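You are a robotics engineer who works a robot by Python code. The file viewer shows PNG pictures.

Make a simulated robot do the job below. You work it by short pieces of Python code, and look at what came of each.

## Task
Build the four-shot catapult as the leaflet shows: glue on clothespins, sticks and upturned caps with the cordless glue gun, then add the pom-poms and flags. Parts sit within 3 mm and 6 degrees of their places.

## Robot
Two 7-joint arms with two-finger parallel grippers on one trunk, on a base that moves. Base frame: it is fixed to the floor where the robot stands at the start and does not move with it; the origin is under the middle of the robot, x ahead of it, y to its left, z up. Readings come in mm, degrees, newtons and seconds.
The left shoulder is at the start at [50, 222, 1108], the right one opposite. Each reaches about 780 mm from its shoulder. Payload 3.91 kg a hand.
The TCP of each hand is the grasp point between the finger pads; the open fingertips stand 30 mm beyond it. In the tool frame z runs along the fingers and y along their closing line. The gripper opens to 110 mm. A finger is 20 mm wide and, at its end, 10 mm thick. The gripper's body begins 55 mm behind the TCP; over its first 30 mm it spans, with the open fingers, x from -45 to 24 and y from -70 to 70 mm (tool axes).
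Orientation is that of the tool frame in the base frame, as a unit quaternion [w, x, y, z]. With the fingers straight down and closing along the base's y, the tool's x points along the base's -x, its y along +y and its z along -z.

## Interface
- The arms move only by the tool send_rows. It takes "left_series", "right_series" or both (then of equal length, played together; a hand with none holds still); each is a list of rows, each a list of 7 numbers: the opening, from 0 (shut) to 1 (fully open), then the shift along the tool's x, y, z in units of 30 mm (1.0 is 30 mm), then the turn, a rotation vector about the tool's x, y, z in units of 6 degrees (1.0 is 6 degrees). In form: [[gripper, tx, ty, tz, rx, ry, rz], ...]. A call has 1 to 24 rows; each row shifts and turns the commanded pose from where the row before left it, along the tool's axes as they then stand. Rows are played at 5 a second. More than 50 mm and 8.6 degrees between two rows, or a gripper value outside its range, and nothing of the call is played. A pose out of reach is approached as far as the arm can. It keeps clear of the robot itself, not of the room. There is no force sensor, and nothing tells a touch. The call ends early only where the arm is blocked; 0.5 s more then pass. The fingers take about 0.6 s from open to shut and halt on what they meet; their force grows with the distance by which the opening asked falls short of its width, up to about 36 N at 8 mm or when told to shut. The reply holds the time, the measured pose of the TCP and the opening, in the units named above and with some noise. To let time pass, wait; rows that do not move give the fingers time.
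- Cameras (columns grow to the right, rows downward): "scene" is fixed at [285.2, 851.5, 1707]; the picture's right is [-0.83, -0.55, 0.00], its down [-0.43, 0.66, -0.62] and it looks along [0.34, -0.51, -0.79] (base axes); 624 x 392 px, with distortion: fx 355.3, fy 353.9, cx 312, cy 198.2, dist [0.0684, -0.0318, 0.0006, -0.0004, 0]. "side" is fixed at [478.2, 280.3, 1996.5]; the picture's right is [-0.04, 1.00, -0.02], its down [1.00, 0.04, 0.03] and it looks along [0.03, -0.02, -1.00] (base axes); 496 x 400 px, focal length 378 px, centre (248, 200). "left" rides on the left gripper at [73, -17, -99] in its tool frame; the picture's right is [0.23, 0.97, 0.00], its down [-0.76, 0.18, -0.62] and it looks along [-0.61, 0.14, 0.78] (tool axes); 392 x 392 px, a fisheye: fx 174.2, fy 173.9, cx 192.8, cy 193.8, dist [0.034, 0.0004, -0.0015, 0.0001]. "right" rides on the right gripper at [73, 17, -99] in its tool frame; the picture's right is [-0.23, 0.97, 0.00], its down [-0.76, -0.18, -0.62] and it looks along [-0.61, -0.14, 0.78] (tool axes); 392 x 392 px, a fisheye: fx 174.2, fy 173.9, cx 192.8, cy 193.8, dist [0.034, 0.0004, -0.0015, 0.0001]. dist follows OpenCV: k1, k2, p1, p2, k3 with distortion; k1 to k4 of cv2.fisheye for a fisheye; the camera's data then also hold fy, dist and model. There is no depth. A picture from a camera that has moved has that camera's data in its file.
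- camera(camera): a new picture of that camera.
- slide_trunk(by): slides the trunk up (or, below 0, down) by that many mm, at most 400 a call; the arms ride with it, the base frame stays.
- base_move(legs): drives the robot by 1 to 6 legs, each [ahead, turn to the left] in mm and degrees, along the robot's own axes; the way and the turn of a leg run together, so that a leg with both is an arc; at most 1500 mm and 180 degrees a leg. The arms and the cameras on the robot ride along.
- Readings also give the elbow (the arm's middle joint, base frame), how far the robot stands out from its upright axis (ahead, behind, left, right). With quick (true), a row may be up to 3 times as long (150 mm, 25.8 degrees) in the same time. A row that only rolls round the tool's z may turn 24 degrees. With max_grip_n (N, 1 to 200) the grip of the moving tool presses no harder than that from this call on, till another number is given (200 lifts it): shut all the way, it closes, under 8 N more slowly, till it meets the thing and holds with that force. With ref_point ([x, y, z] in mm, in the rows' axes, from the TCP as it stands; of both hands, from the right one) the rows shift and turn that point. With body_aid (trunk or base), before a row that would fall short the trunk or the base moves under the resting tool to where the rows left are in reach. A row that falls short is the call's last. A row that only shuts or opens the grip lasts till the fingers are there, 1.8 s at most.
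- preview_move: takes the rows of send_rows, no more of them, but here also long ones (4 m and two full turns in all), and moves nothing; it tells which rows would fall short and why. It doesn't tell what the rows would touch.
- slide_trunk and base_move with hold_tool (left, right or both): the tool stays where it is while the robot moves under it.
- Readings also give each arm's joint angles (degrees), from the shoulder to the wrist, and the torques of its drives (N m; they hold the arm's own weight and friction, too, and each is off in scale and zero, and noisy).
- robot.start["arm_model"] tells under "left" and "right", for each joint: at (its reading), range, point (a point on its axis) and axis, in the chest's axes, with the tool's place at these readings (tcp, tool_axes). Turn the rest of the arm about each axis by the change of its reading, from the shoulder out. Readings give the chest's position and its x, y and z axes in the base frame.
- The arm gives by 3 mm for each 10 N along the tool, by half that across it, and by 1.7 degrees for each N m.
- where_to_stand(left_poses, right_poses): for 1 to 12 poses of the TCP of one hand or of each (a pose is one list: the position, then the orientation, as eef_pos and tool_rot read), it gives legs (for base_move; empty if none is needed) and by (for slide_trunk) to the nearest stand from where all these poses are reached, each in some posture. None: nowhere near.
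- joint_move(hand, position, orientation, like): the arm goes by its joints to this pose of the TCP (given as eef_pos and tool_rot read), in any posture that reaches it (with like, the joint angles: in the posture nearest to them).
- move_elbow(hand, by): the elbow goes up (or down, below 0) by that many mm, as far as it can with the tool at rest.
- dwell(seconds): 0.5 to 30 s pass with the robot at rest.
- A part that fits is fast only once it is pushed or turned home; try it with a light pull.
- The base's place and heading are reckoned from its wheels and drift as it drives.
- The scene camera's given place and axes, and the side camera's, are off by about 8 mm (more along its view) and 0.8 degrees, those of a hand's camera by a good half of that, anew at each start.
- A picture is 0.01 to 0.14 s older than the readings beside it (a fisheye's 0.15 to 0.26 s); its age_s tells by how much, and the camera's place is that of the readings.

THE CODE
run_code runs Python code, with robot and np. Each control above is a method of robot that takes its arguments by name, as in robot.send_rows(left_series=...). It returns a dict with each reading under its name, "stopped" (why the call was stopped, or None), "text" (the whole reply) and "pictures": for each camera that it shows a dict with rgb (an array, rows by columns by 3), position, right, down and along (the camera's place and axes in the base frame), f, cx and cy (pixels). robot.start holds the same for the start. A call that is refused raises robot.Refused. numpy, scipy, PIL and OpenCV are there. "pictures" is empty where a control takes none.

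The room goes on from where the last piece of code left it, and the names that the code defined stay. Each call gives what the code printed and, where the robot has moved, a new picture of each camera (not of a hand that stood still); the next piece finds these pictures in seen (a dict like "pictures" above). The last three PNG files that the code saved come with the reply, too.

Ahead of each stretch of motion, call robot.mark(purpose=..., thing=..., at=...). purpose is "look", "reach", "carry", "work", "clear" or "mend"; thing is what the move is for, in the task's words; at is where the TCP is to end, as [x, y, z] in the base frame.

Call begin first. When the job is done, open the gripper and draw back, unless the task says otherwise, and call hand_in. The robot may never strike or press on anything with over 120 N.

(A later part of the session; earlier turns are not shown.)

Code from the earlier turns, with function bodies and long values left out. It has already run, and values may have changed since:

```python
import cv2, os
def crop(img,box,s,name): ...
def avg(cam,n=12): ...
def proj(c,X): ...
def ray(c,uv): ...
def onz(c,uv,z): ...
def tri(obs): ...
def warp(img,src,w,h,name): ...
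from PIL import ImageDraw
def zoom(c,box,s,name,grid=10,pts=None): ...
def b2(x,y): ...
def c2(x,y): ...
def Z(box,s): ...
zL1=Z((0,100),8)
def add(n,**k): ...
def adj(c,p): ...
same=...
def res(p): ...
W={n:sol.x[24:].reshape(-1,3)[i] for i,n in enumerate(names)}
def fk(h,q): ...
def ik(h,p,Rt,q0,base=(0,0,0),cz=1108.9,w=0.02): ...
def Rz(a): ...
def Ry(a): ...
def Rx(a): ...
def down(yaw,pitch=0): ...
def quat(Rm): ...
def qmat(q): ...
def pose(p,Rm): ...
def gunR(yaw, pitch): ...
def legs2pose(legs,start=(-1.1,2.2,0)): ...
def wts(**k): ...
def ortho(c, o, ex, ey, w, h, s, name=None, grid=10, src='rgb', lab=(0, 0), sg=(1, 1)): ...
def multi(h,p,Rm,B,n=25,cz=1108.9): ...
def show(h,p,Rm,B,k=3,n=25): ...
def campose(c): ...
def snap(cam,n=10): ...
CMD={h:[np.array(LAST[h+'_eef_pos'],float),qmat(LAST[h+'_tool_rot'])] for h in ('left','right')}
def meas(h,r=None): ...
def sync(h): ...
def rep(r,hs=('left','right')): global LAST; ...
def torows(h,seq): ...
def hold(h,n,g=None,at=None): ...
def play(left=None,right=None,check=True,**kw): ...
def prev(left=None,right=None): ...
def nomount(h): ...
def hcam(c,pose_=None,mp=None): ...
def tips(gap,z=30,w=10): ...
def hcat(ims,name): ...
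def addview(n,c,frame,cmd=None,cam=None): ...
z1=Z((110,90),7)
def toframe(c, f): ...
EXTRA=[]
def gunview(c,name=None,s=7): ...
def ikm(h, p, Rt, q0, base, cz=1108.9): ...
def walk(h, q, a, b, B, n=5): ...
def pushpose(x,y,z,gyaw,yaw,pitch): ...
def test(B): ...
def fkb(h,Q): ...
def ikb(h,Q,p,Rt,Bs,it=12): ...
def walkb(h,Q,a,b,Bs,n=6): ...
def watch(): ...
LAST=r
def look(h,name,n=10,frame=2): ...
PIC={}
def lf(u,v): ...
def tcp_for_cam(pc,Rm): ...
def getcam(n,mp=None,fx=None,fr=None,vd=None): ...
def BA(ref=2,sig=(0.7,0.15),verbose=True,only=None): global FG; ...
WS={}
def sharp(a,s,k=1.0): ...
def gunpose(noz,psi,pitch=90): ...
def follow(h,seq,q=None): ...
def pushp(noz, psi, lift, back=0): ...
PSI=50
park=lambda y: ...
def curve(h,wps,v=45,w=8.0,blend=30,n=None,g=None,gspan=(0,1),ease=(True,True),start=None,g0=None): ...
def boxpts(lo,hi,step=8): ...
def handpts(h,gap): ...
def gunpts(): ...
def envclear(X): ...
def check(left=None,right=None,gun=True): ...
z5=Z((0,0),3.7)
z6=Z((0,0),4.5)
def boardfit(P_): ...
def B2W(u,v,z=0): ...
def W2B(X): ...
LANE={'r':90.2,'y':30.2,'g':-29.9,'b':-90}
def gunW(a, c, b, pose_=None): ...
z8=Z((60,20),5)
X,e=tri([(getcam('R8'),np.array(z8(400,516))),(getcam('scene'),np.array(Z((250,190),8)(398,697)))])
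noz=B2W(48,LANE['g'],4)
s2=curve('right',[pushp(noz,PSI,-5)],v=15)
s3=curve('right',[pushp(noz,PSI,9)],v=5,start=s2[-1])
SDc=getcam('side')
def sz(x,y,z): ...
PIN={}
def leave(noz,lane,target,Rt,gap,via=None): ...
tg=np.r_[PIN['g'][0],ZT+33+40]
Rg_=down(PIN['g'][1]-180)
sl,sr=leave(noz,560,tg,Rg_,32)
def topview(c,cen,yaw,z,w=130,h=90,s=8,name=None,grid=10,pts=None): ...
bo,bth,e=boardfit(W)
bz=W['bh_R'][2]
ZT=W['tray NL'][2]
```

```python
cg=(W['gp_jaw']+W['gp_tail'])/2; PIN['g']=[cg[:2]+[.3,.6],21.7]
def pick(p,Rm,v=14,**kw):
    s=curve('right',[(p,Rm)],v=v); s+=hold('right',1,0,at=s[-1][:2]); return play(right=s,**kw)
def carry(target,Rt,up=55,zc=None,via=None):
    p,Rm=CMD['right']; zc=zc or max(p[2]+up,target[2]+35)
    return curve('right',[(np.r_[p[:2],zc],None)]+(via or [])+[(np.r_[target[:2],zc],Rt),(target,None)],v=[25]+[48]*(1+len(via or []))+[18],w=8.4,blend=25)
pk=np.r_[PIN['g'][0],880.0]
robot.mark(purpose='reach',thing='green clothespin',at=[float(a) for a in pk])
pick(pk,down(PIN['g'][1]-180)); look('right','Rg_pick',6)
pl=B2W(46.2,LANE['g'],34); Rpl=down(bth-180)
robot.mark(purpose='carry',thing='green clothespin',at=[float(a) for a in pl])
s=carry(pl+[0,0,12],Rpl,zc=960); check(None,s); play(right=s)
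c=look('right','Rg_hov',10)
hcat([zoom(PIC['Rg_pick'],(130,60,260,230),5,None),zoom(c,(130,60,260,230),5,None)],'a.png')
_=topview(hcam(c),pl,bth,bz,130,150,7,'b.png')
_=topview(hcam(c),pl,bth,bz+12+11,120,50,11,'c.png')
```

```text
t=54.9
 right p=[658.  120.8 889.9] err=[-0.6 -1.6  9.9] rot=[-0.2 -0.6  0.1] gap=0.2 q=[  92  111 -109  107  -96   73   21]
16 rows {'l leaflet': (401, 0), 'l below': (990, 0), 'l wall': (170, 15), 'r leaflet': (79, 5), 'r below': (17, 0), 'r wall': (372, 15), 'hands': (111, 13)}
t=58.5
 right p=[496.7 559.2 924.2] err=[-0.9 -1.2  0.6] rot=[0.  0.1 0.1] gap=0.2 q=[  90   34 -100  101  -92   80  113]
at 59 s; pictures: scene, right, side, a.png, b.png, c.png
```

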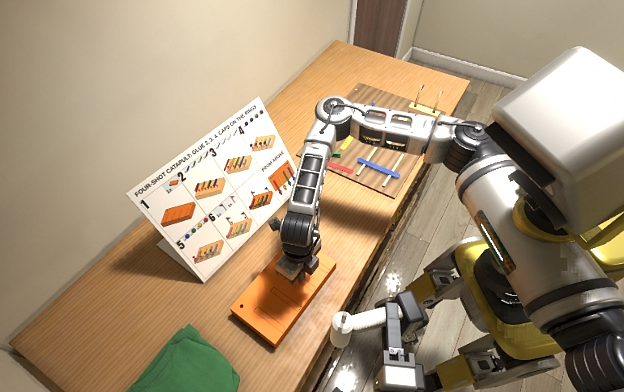

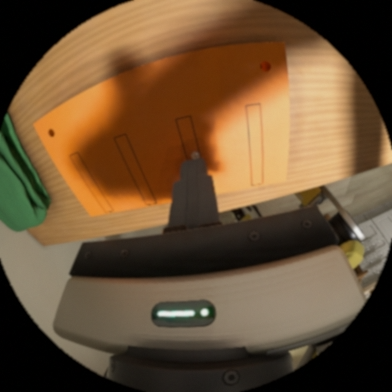

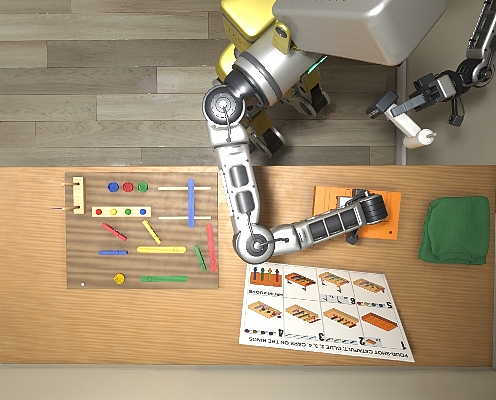

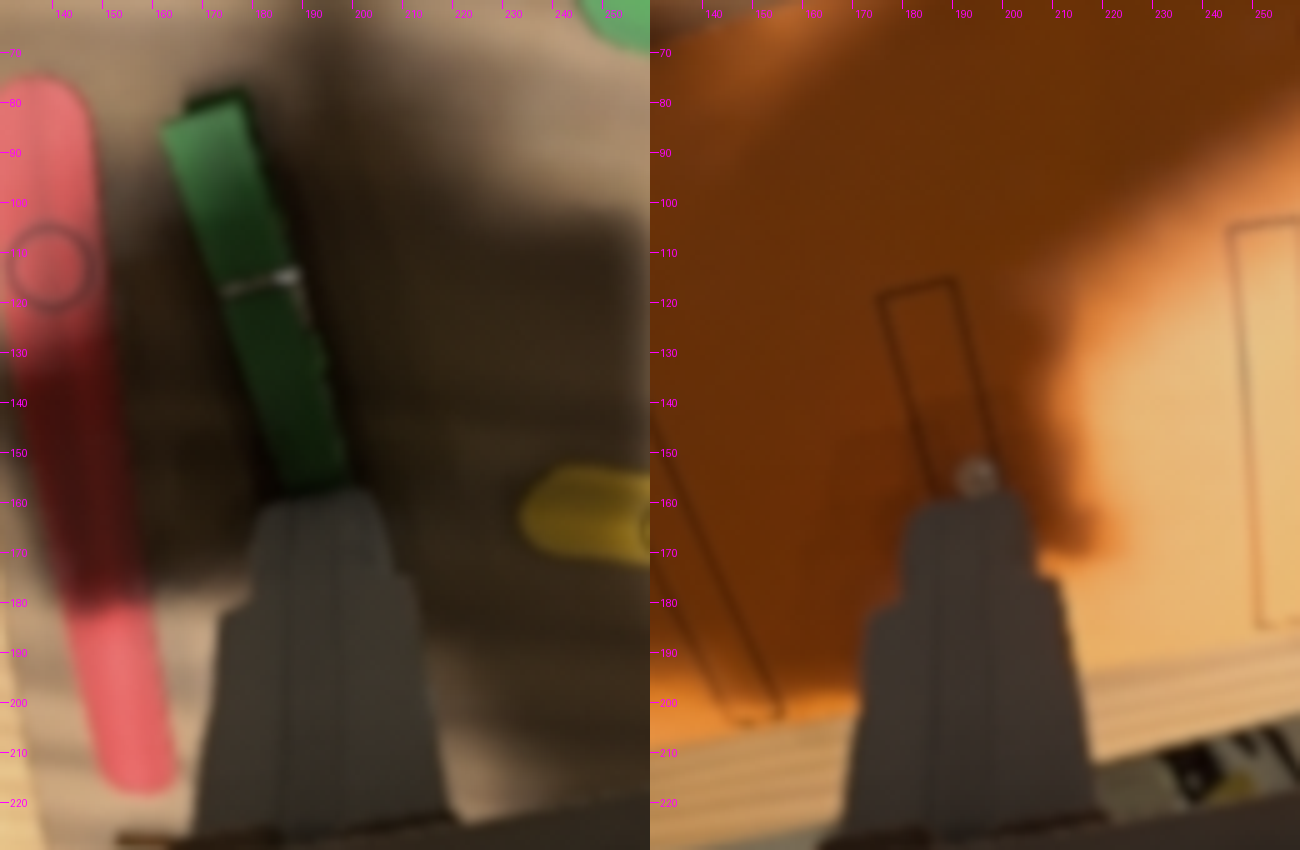

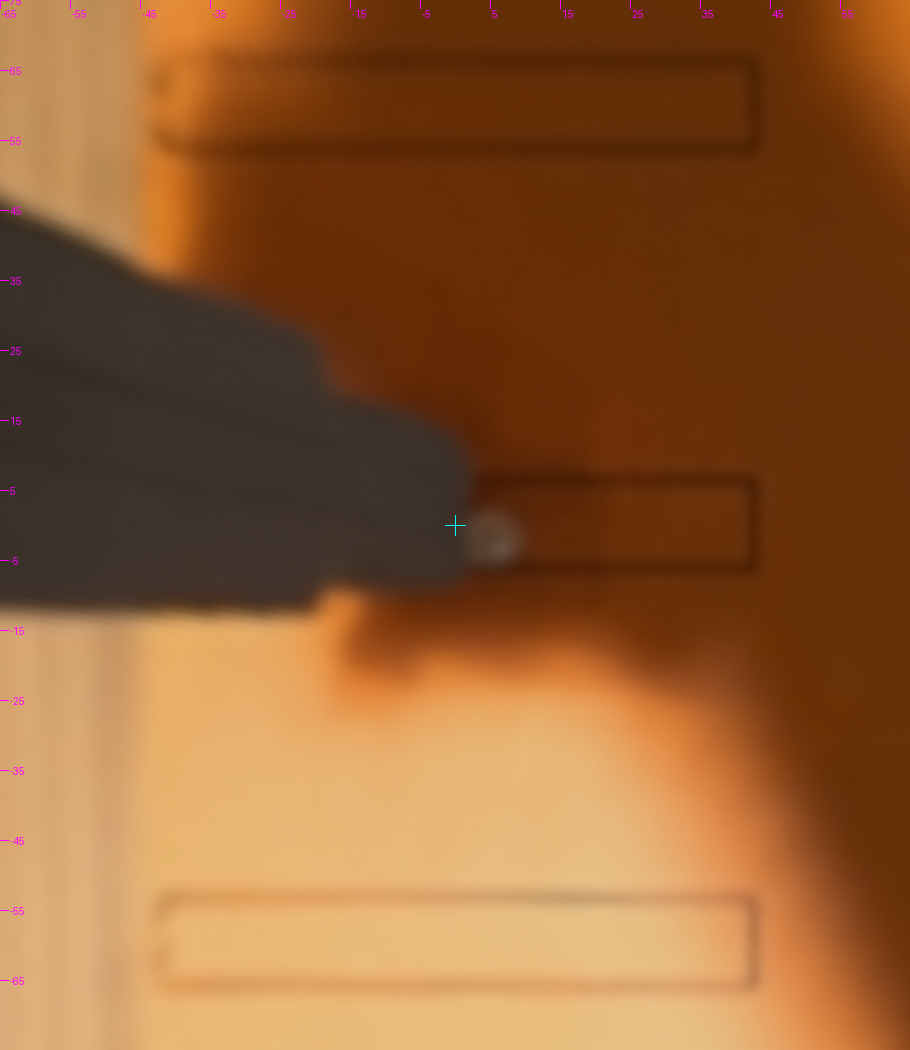

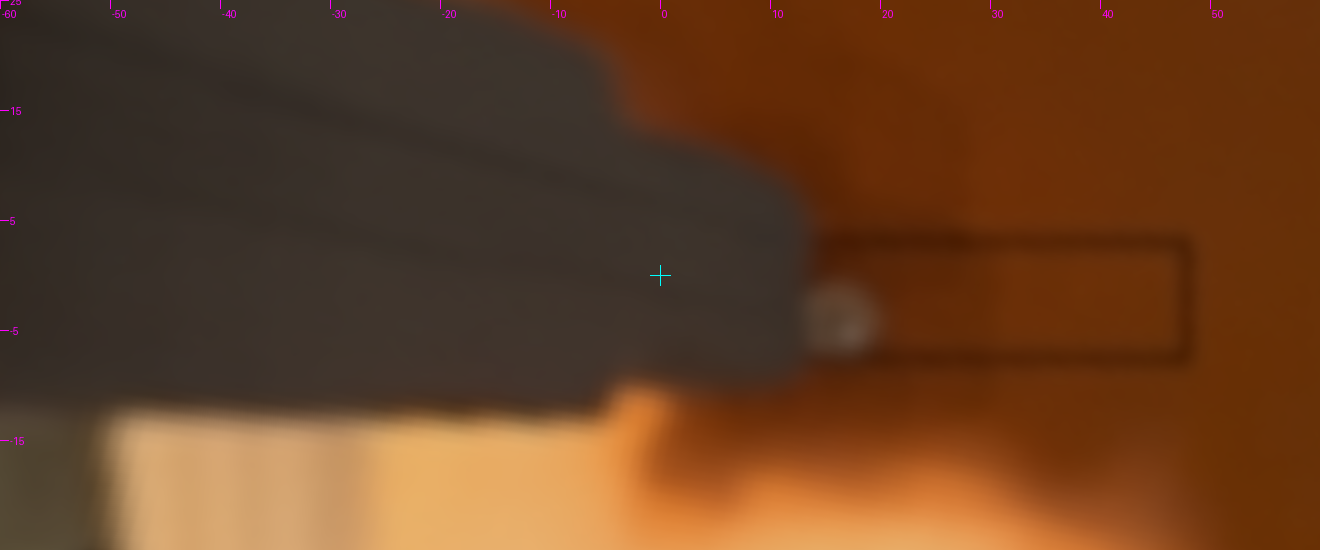

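```python
def pick(p,Rm,w,v=14,tol=3,**kw):
    s=curve('right',[(p,Rm)],v=v); play(right=s,**kw)
    e=meas('right')[0][2]-p[2]
    if e>5: raise RuntimeError('hand stopped high')
    play(right=hold('right',1,0))
    if abs(LAST['right_finger_gap']-w)>tol: raise RuntimeError('gap not as expected')
robot.mark(purpose='mend',thing='green clothespin',at=[float(a) for a in pk])
Rk=down(PIN['g'][1]-180)
s=curve('right',[(CMD['right'][0]+[20,-60,25],None),(pk+[0,0,55],Rk),(pk+[0,0,30],None)],v=[40,48,22],g=32/110,gspan=(.1,.5))
play(right=s); c=look('right','Rg_2',6)
_=topview(hcam(c),pk,PIN['g'][1],ZT+11,120,60,11,'b.png')
```

```text
t=61.5
 right p=[656.8 121.3 909. ] err=[-1.8 -1.1 -1. ] rot=[-0.1  0.1 -0. ] gap=32.3 q=[  94  112 -106  108  -95   79   21]
at 62 s; pictures: scene, right, side, b.png
```

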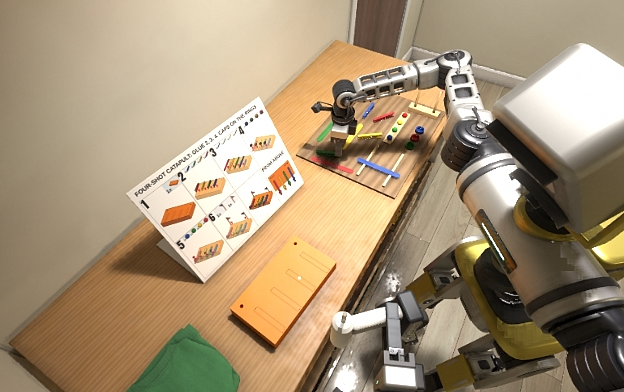

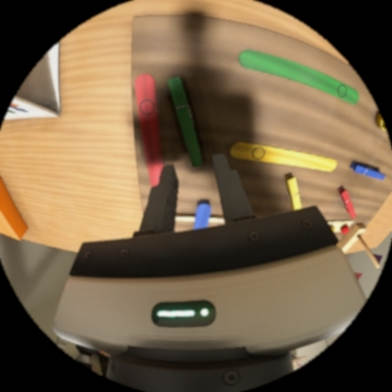

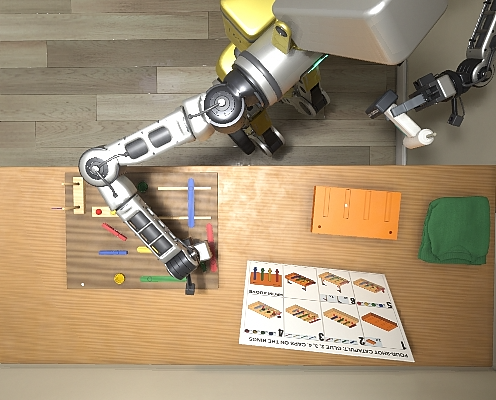

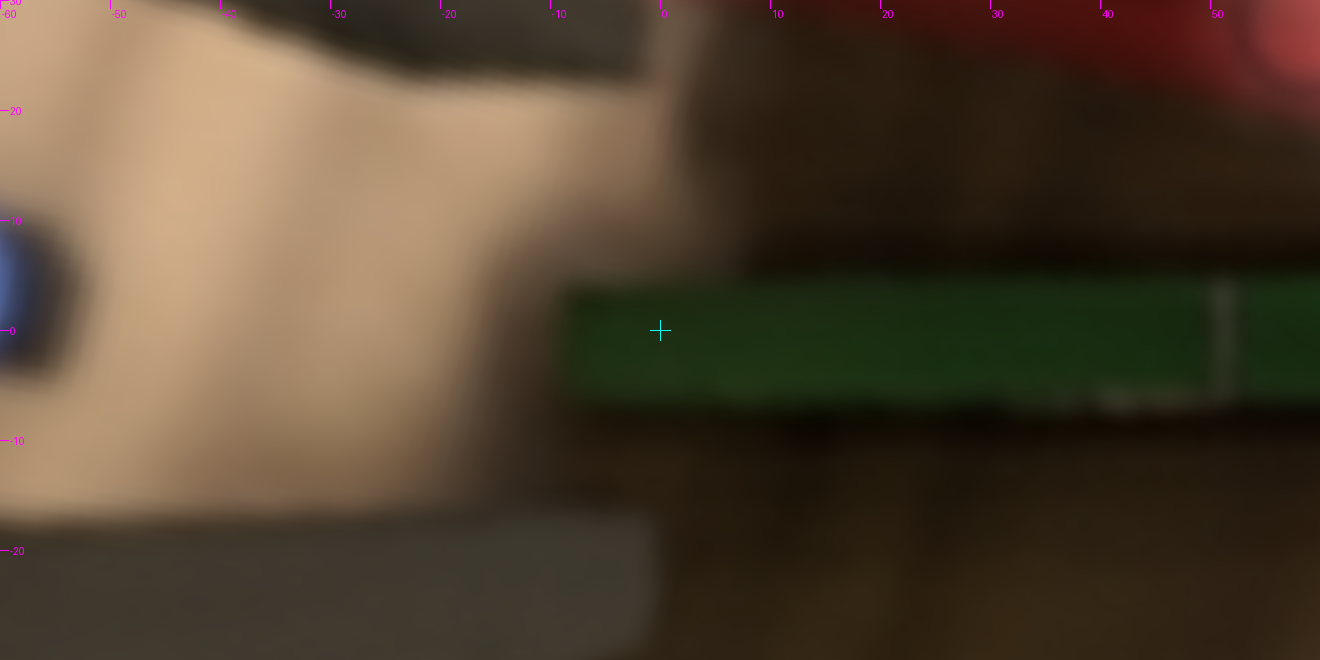

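```python
ex=Rz(PIN['g'][1])[:,0]; ey=Rz(PIN['g'][1])[:,1]
_=topview(hcam(c),pk+36*ex,PIN['g'][1],ZT-1+10.7,120,60,11,'b.png')
```

```text
at 62 s; pictures: b.png
```

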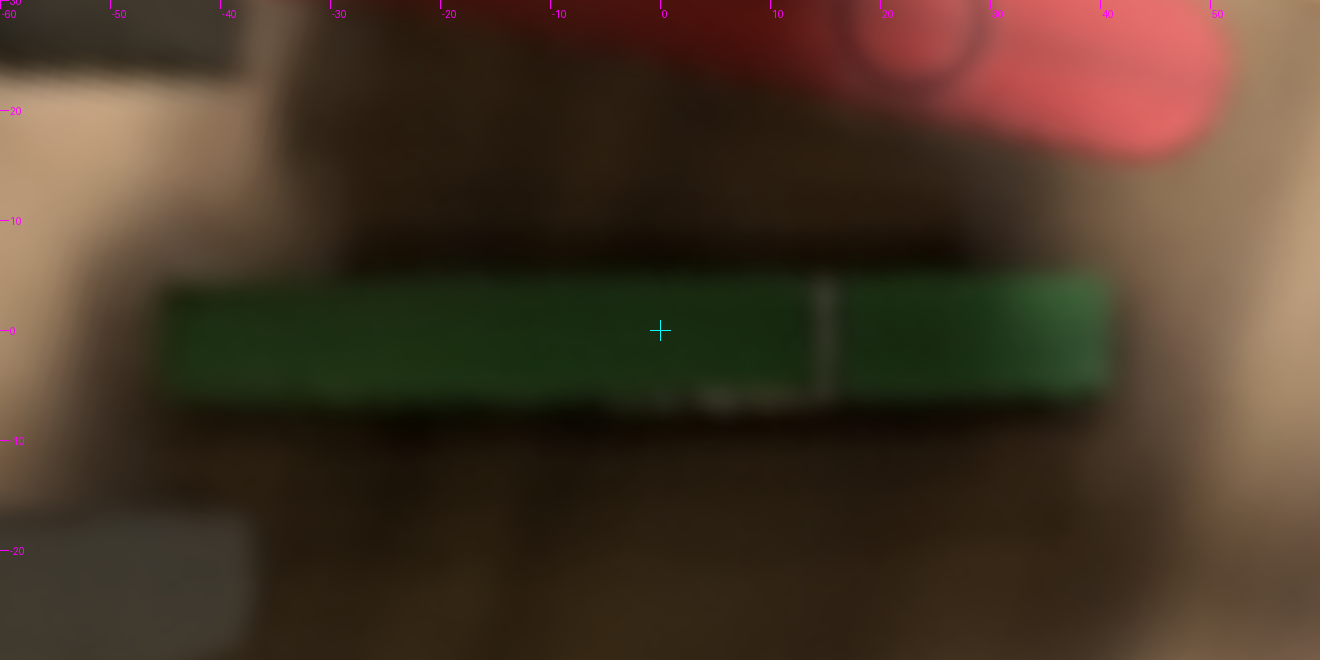

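```python
pk=pk+35.7*ex-0.7*ey; PIN['g']=[pk[:2],22.1]
robot.mark(purpose='mend',thing='green clothespin',at=[float(a) for a in pk])
s=curve('right',[(pk+[0,0,20],down(22.1-180)),(pk,None)],v=[22,14],g=25/110,gspan=(0,.4),blend=10); play(right=s)
assert meas('right')[0][2]-pk[2]<4
play(right=hold('right',1,0)); assert 7<LAST['right_finger_gap']<14
look('right','Rg_pick',6)
robot.mark(purpose='carry',thing='green clothespin',at=[float(a) for a in pl])
s=carry(pl+[0,0,10],Rpl,zc=950); play(right=s)
c=look('right','Rg_hov',10)
hcat([zoom(PIC['Rg_pick'],(130,60,260,230),5,None),zoom(c,(130,60,260,230),5,None)],'a.png')
_=topview(hcam(c),pl,bth,bz,130,150,7,'b.png')
_=topview(hcam(c),pl,bth,bz+10+11,120,50,11,'c.png')
```

```text
t=63.0
 right p=[692.  135.2 881.2] err=[-0.   0.2  1.2] rot=[-0.1  0.1  0. ] gap=24.8 q=[  92  104 -110   99  -93   72   20]
t=63.5
 right p=[692.1 135.4 881.1] err=[0.1 0.4 1.1] rot=[-0.1  0.1  0. ] gap=9.1 q=[  92  104 -110   99  -94   72   20]
t=67.1
 right p=[497.  560.8 922.2] err=[-0.6  0.4  0.6] rot=[-0.2  0.1 -0.1] gap=9.1 q=[  90   34 -101  100  -92   79  113]
at 67 s; pictures: scene, right, side, a.png, b.png, c.png
```

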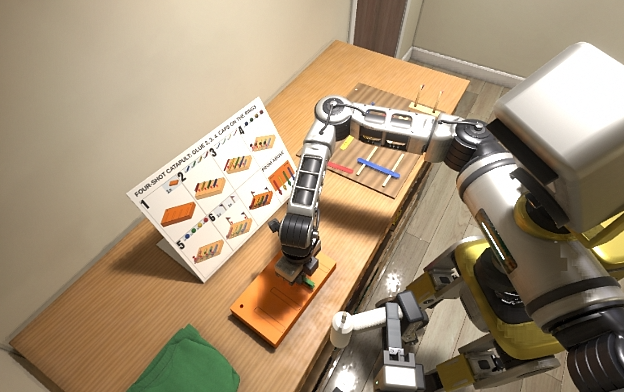

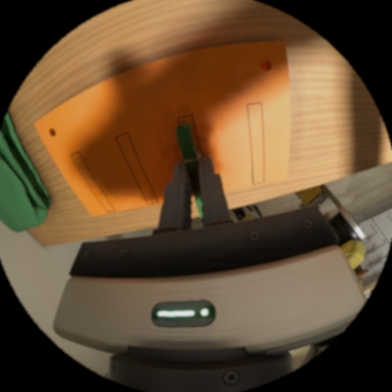

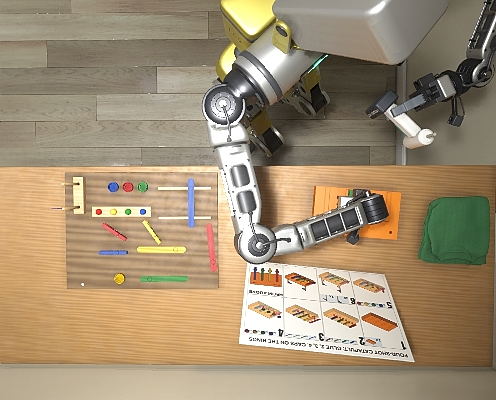

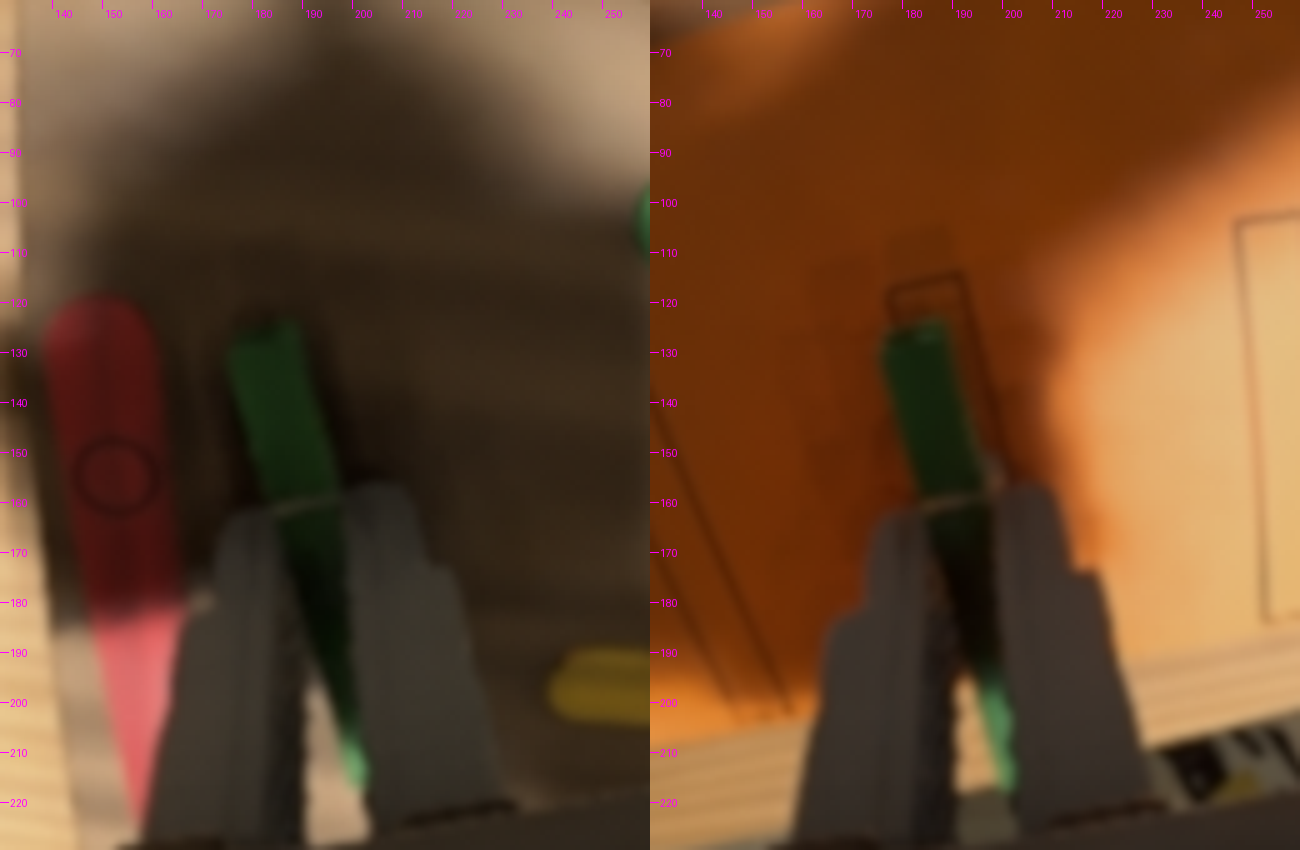

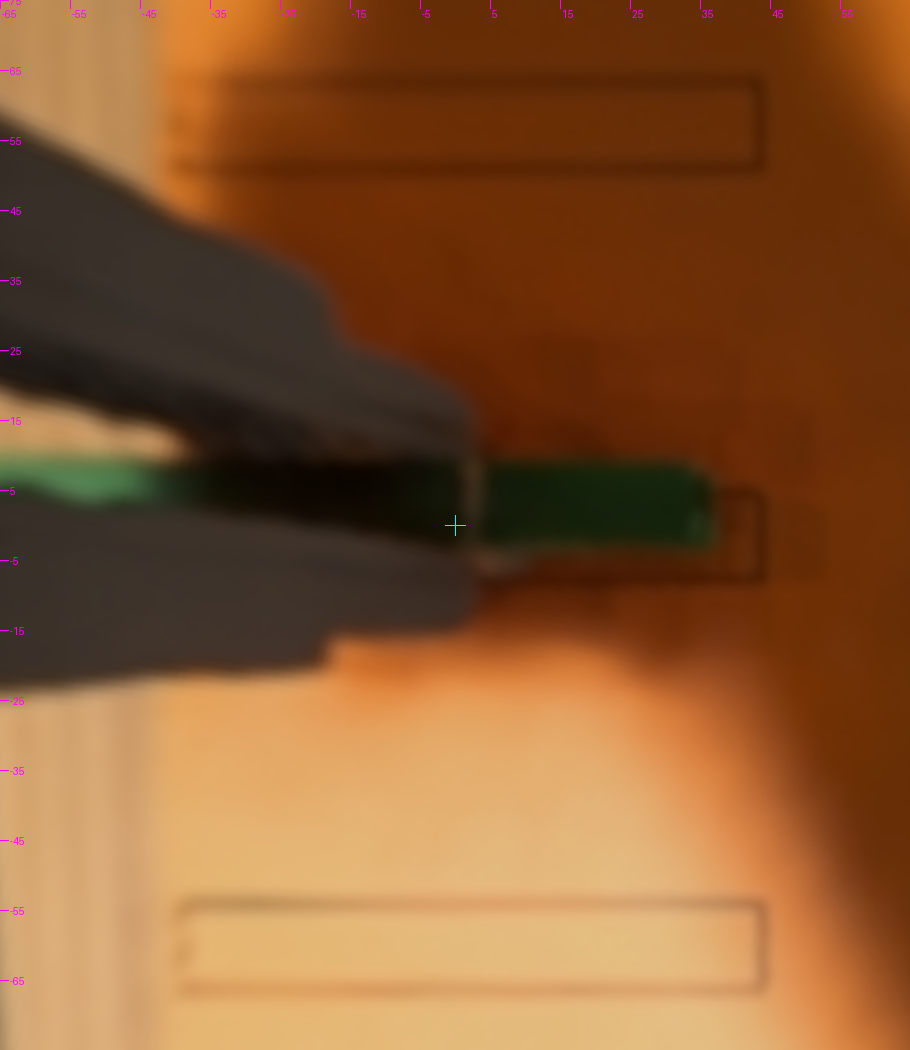

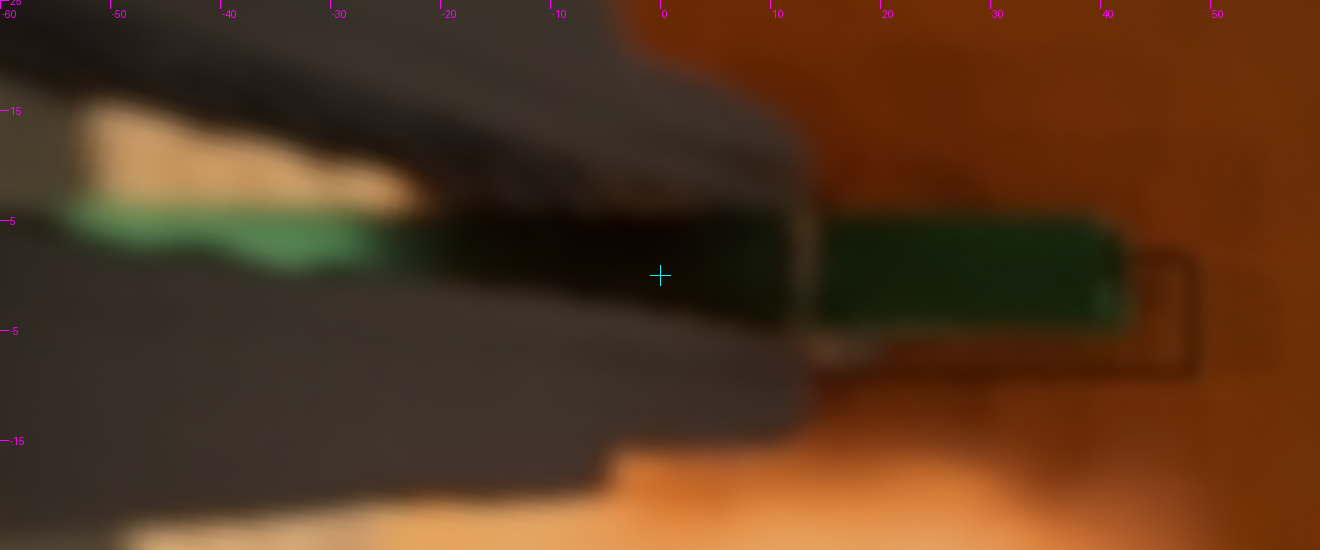

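```python
fr_=[robot.camera(camera='right')['pictures']['right'] for i in range(6)]
print([f['age_s'] for f in fr_],c['age_s'])
c_new=look('right','Rg_hov2',8)
def shift(a,b,box):
    x0,y0,x1,y1=box; g=lambda i:np.log(i[y0:y1,x0:x1].astype(np.float32).sum(2)+30)
    w=np.eye(2,3,dtype=np.float32); cv2.findTransformECC(g(a),g(b),w,cv2.MOTION_TRANSLATION,(3,60,1e-5),None,1); return w[:,2].round(2)
for box in [(250,50,282,82),(38,118,66,146)]: print(shift(c['f32'],c_new['f32'],box),shift(seen['right']['rgb'],c_new['f32'],box))
_=topview(hcam(c_new),pl,bth,bz,130,150,7,'b.png')
```

```text
[0.209, 0.209, 0.209, 0.209, 0.209, 0.209] 0.209
Traceback (most recent call last):
  File "code48", line 8, in <module>
    for box in [(250,50,282,82),(38,118,66,146)]: print(shift(c['f32'],c_new['f32'],box),shift(seen['right']['rgb'],c_new['f32'],box))
                                                                                         ~~~~~^^^^^^^^^^^^^^^^^^^^^^^^^^^^^^^^^^^^^^^
  File "code48", line 7, in shift
    w=np.eye(2,3,dtype=np.float32); cv2.findTransformECC(g(a),g(b),w,cv2.MOTION_TRANSLATION,(3,60,1e-5),None,1); return w[:,2].round(2)
                                    ~~~~~~~~~~~~~~~~~~~~^^^^^^^^^^^^^^^^^^^^^^^^^^^^^^^^^^^^^^^^^^^^^^^^^^^^^^^
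cv2.error: OpenCV(4.12.0) /io/opencv/modules/video/src/ecc.cpp:589: error: (-7:Iterations do not converge) The algorithm stopped before its convergence. The correlation is going to be minimized. Images may be uncorrelated or non-overlapped in function 'findTransformECC'
at 67 s; pictures: none, as the robot has not moved
```

```python
print(seen.keys())
_=topview(hcam(c_new),pl,bth,bz,130,150,7,'b.png')
print(np.abs(cv2.GaussianBlur(c['f32']-c_new['f32'],(0,0),1.5)).max(), np.abs(cv2.GaussianBlur(fr_[0]['rgb'].astype(np.float32)-fr_[5]['rgb'],(0,0),1.5)).max())
```

```text
dict_keys(['scene', 'right', 'left', 'side'])
3.6303604 13.820988
at 67 s; pictures: b.png
```

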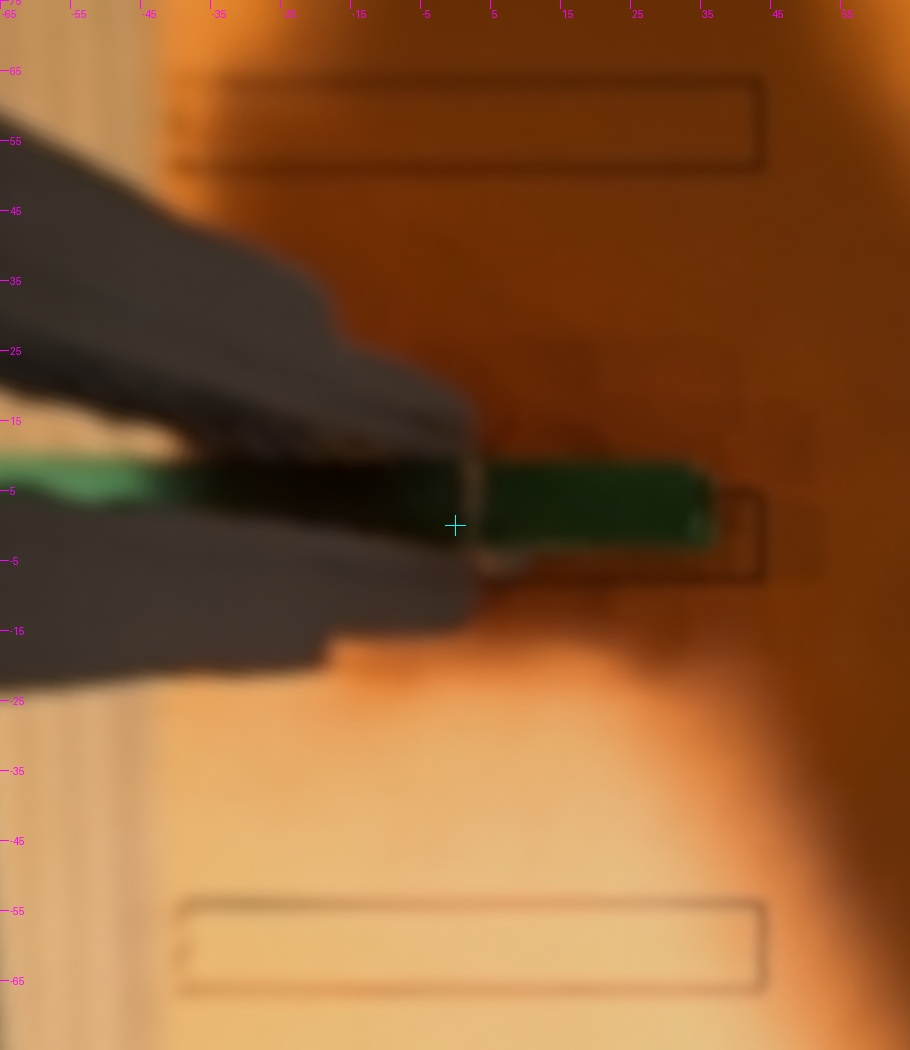

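```python
play(right=hold('right',1))
c=look('right','Rg_hov3',8)
_=topview(hcam(c),pl,bth,bz,130,150,7,'b.png')
```

```text
t=67.3
 right p=[496.9 560.5 922.1] err=[-0.7  0.1  0.5] rot=[-0.2  0.1  0. ] gap=9.1 q=[  90   34 -101  100  -92   79  113]
at 67 s; pictures: scene, side, b.png
```

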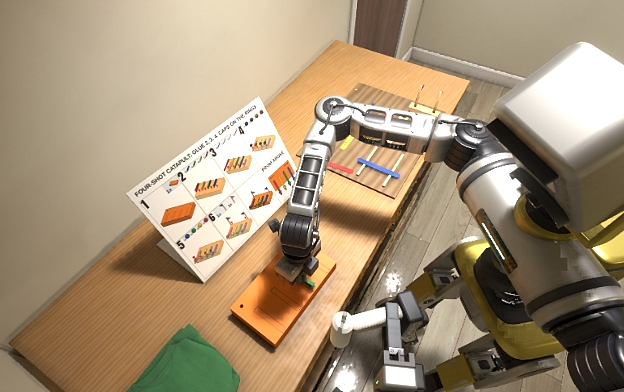

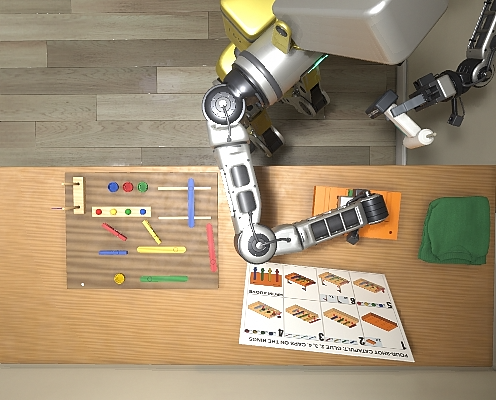

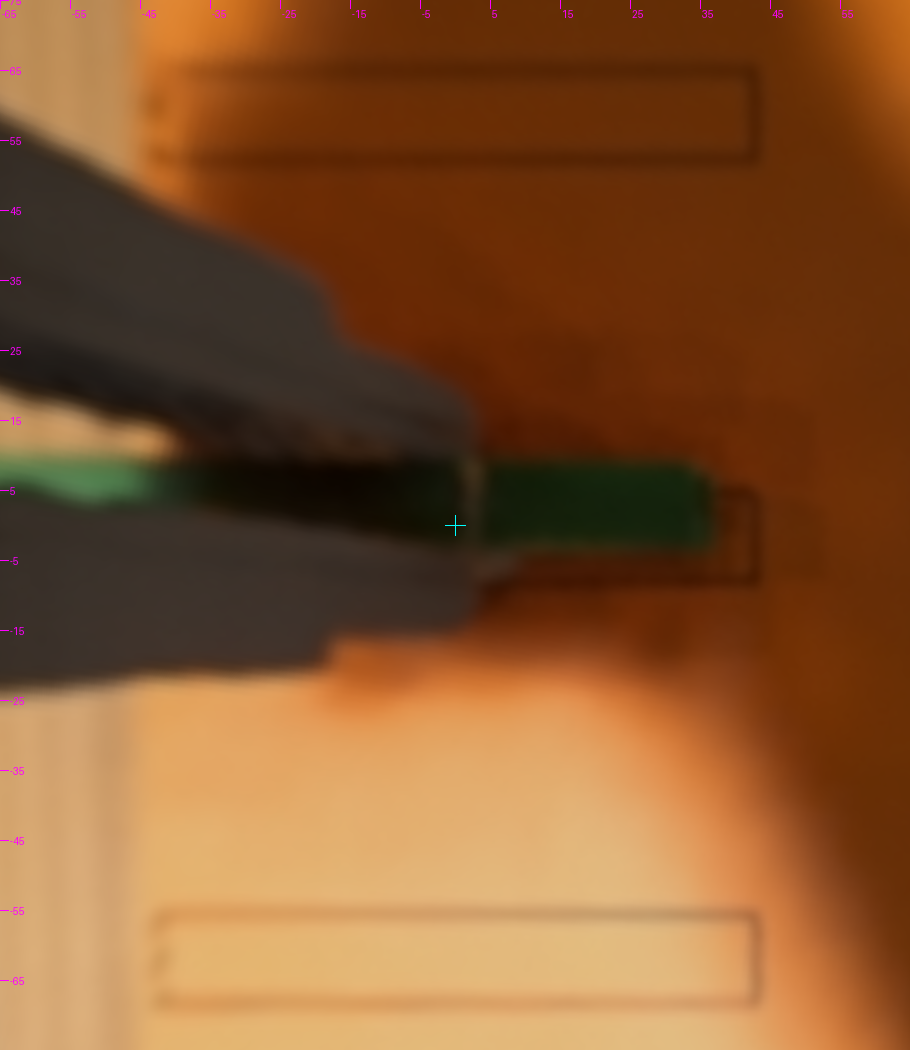

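```python
def bshift(du,dv,dz=0): return np.r_[Rz(bth)[:2,:2]@[du,dv],dz]
pl2=pl+bshift(2.2,-1.8); pl2[2]=908.8
robot.mark(purpose='carry',thing='green clothespin',at=[float(a) for a in pl2])
play(right=curve('right',[(pl2+[0,0,7],None),(pl2,None)],v=[5,4],blend=2)+hold('right',1,at=(pl2,CMD['right'][1])))
c1=look('right','Rg_down',8); print(LAST['right_joint torques'])
robot.mark(purpose='work',thing='green clothespin: press on the glue',at=[float(a) for a in pl2])
LAST=robot.dwell(seconds=8); print(LAST['time'],LAST['right_eef_pos'],LAST['right_joint torques'])
c=look('right','Rg_down2',8)
_=topview(hcam(c),pl,bth,bz,130,150,7,'b.png')
```

```text
t=68.6
 right p=[498.9 559.1 909.6] err=[-0.9  0.6  0.8] rot=[-0.2  0.1 -0.1] gap=9.1 q=[  89   34 -102  100  -93   78  113]
[16.96, 0.09, 6.55, 1.63, 0.12, 0.14, 0.01]
76.6 [498.8, 559.2, 909.6] [17.26, -0.17, 7.01, 0.95, 0.19, 0.01, -0.02]
at 77 s; pictures: scene, right, side, b.png
```

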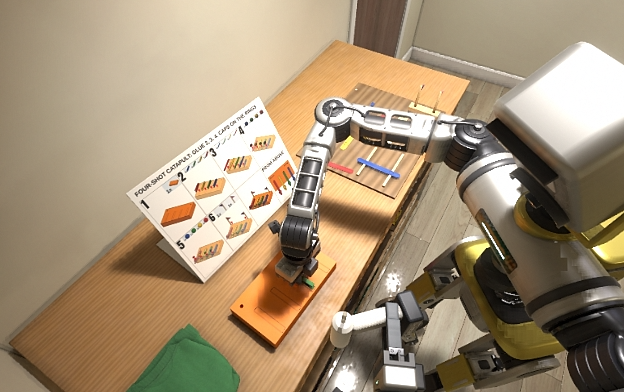

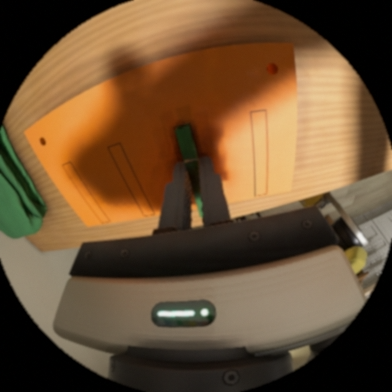

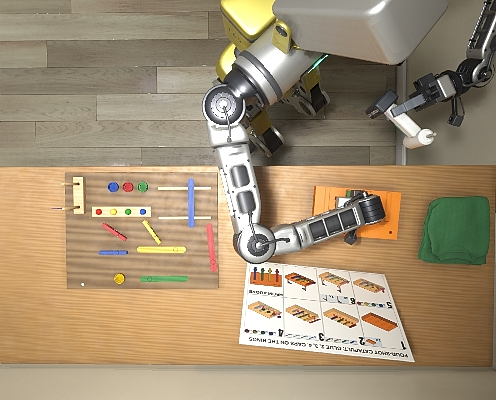

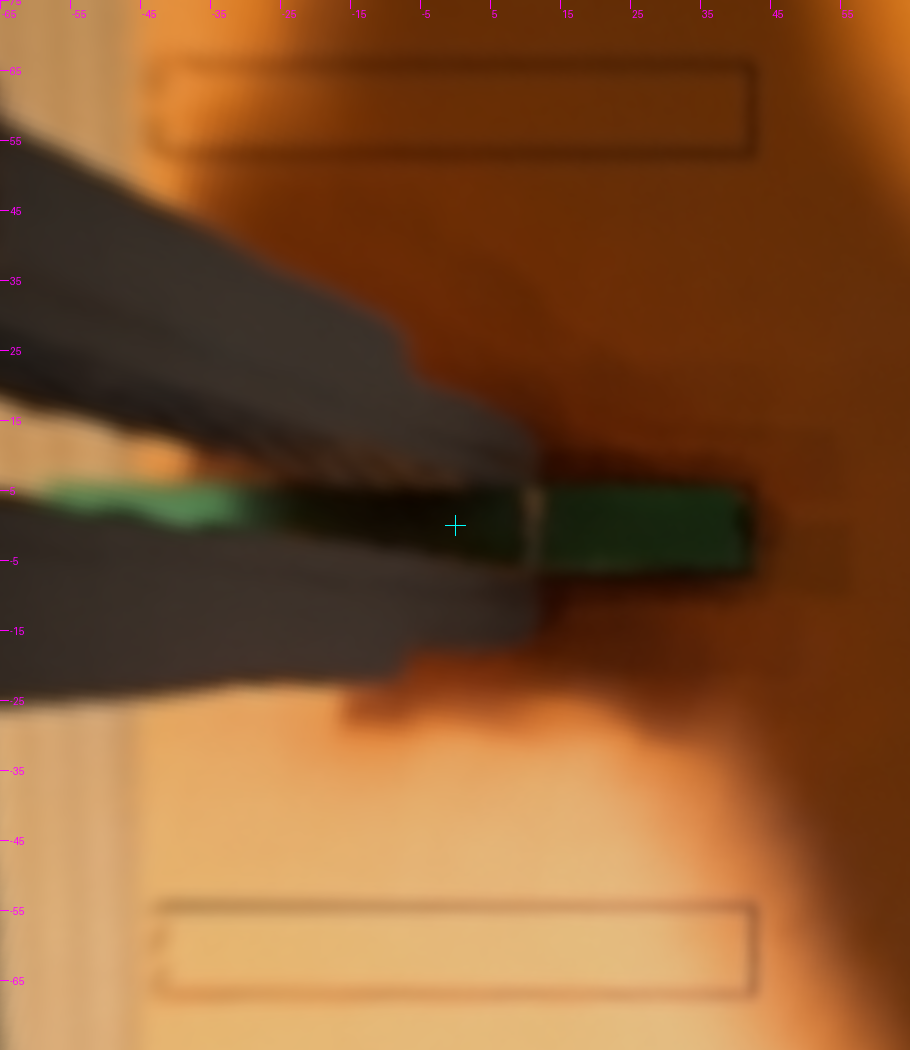

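```python
pl2[2]=906.8
robot.mark(purpose='work',thing='green clothespin: press on the glue',at=[float(a) for a in pl2])
play(right=curve('right',[(pl2,None)],v=2,ease=False)+hold('right',2,at=(pl2,CMD['right'][1]))); print(LAST['right_joint torques'])
c2b=look('right','Rg_down3',8)
_=topview(hcam(c2b),pl,bth,bz,130,150,7,'b.png')
```

```text
t=77.3
 right p=[498.8 559.2 909.6] err=[-1.   0.7  2.8] rot=[-0.2  0.1  0. ] gap=9.1 q=[  89   34 -102  100  -93   78  113]
[17.37, 0.18, 6.77, 1.14, 0.1, 0.13, 0.0]
at 77 s; pictures: scene, side, b.png
```

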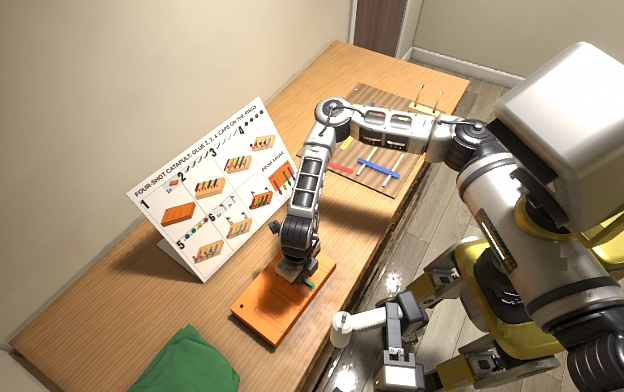

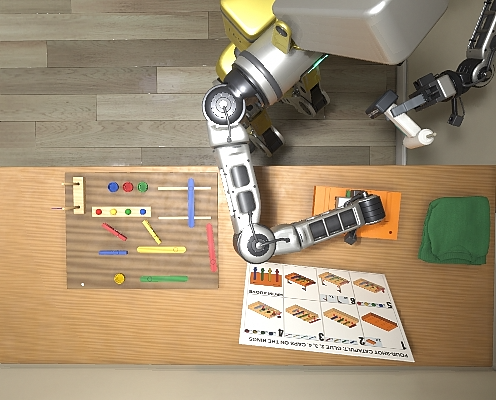

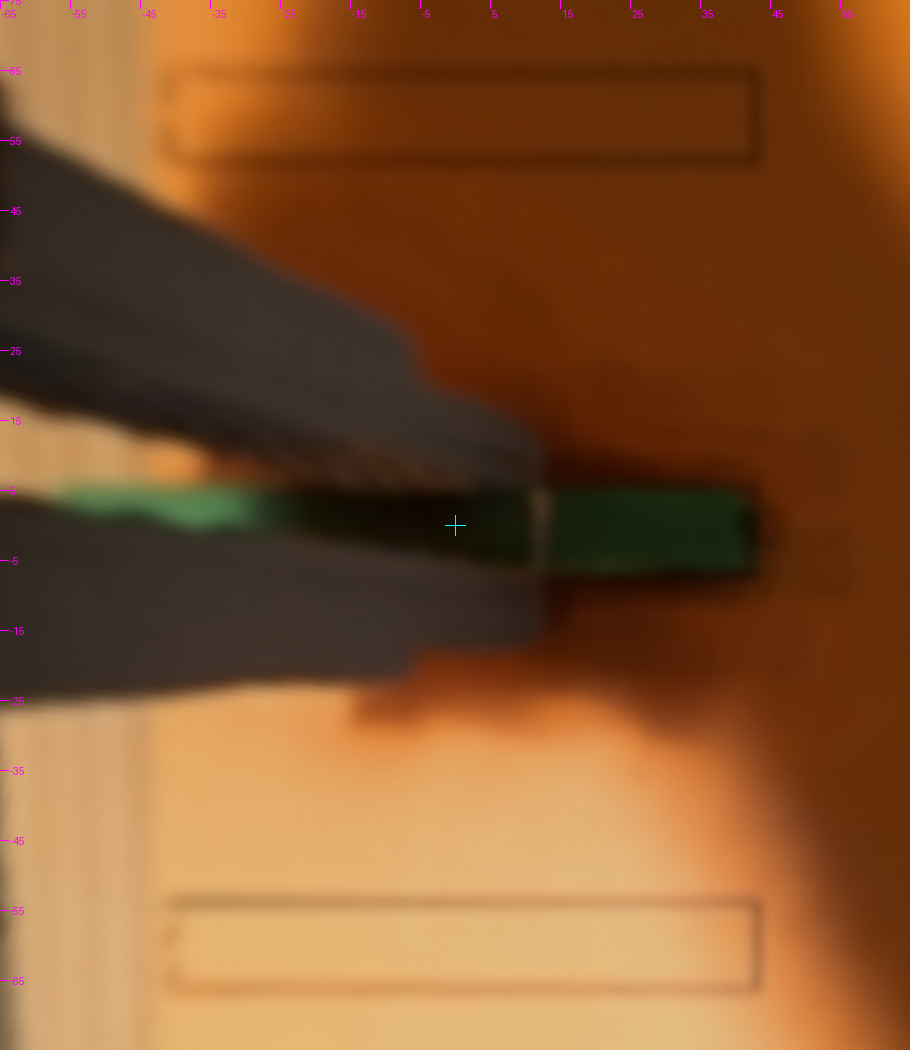

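```python
LAST=robot.dwell(seconds=3); print(LAST['time'],LAST['right_eef_pos'],LAST['right_joint torques'])
robot.mark(purpose='work',thing='green clothespin: check the bond with a light pull',at=[float(a) for a in pl2+[0,0,5.5]])
pl3=pl2+[0,0,5.5]
play(right=curve('right',[(pl3,None)],v=2,ease=False)+hold('right',2,at=(pl3,CMD['right'][1]))); print(LAST['right_joint torques'])
c3=look('right','Rg_pull',8)
hcat([zoom(c2b,(150,40,310,200),4.5,None),zoom(c3,(150,40,310,200),4.5,None)],'a.png')
_=topview(hcam(c3),pl,bth,bz,130,150,7,'b.png')
```

```text
80.3 [498.8, 559.2, 909.6] [17.01, 0.27, 6.59, 1.19, 0.12, 0.06, -0.01]
t=81.6
 right p=[499.5 558.  915.6] err=[-0.3 -0.5  3.3] rot=[-0.2  0.1  0. ] gap=9.1 q=[  89   34 -102  100  -93   78  113]
[16.38, -0.44, 6.32, 0.61, 0.09, 0.17, -0.02]
at 82 s; pictures: scene, right, side, a.png, b.png
```

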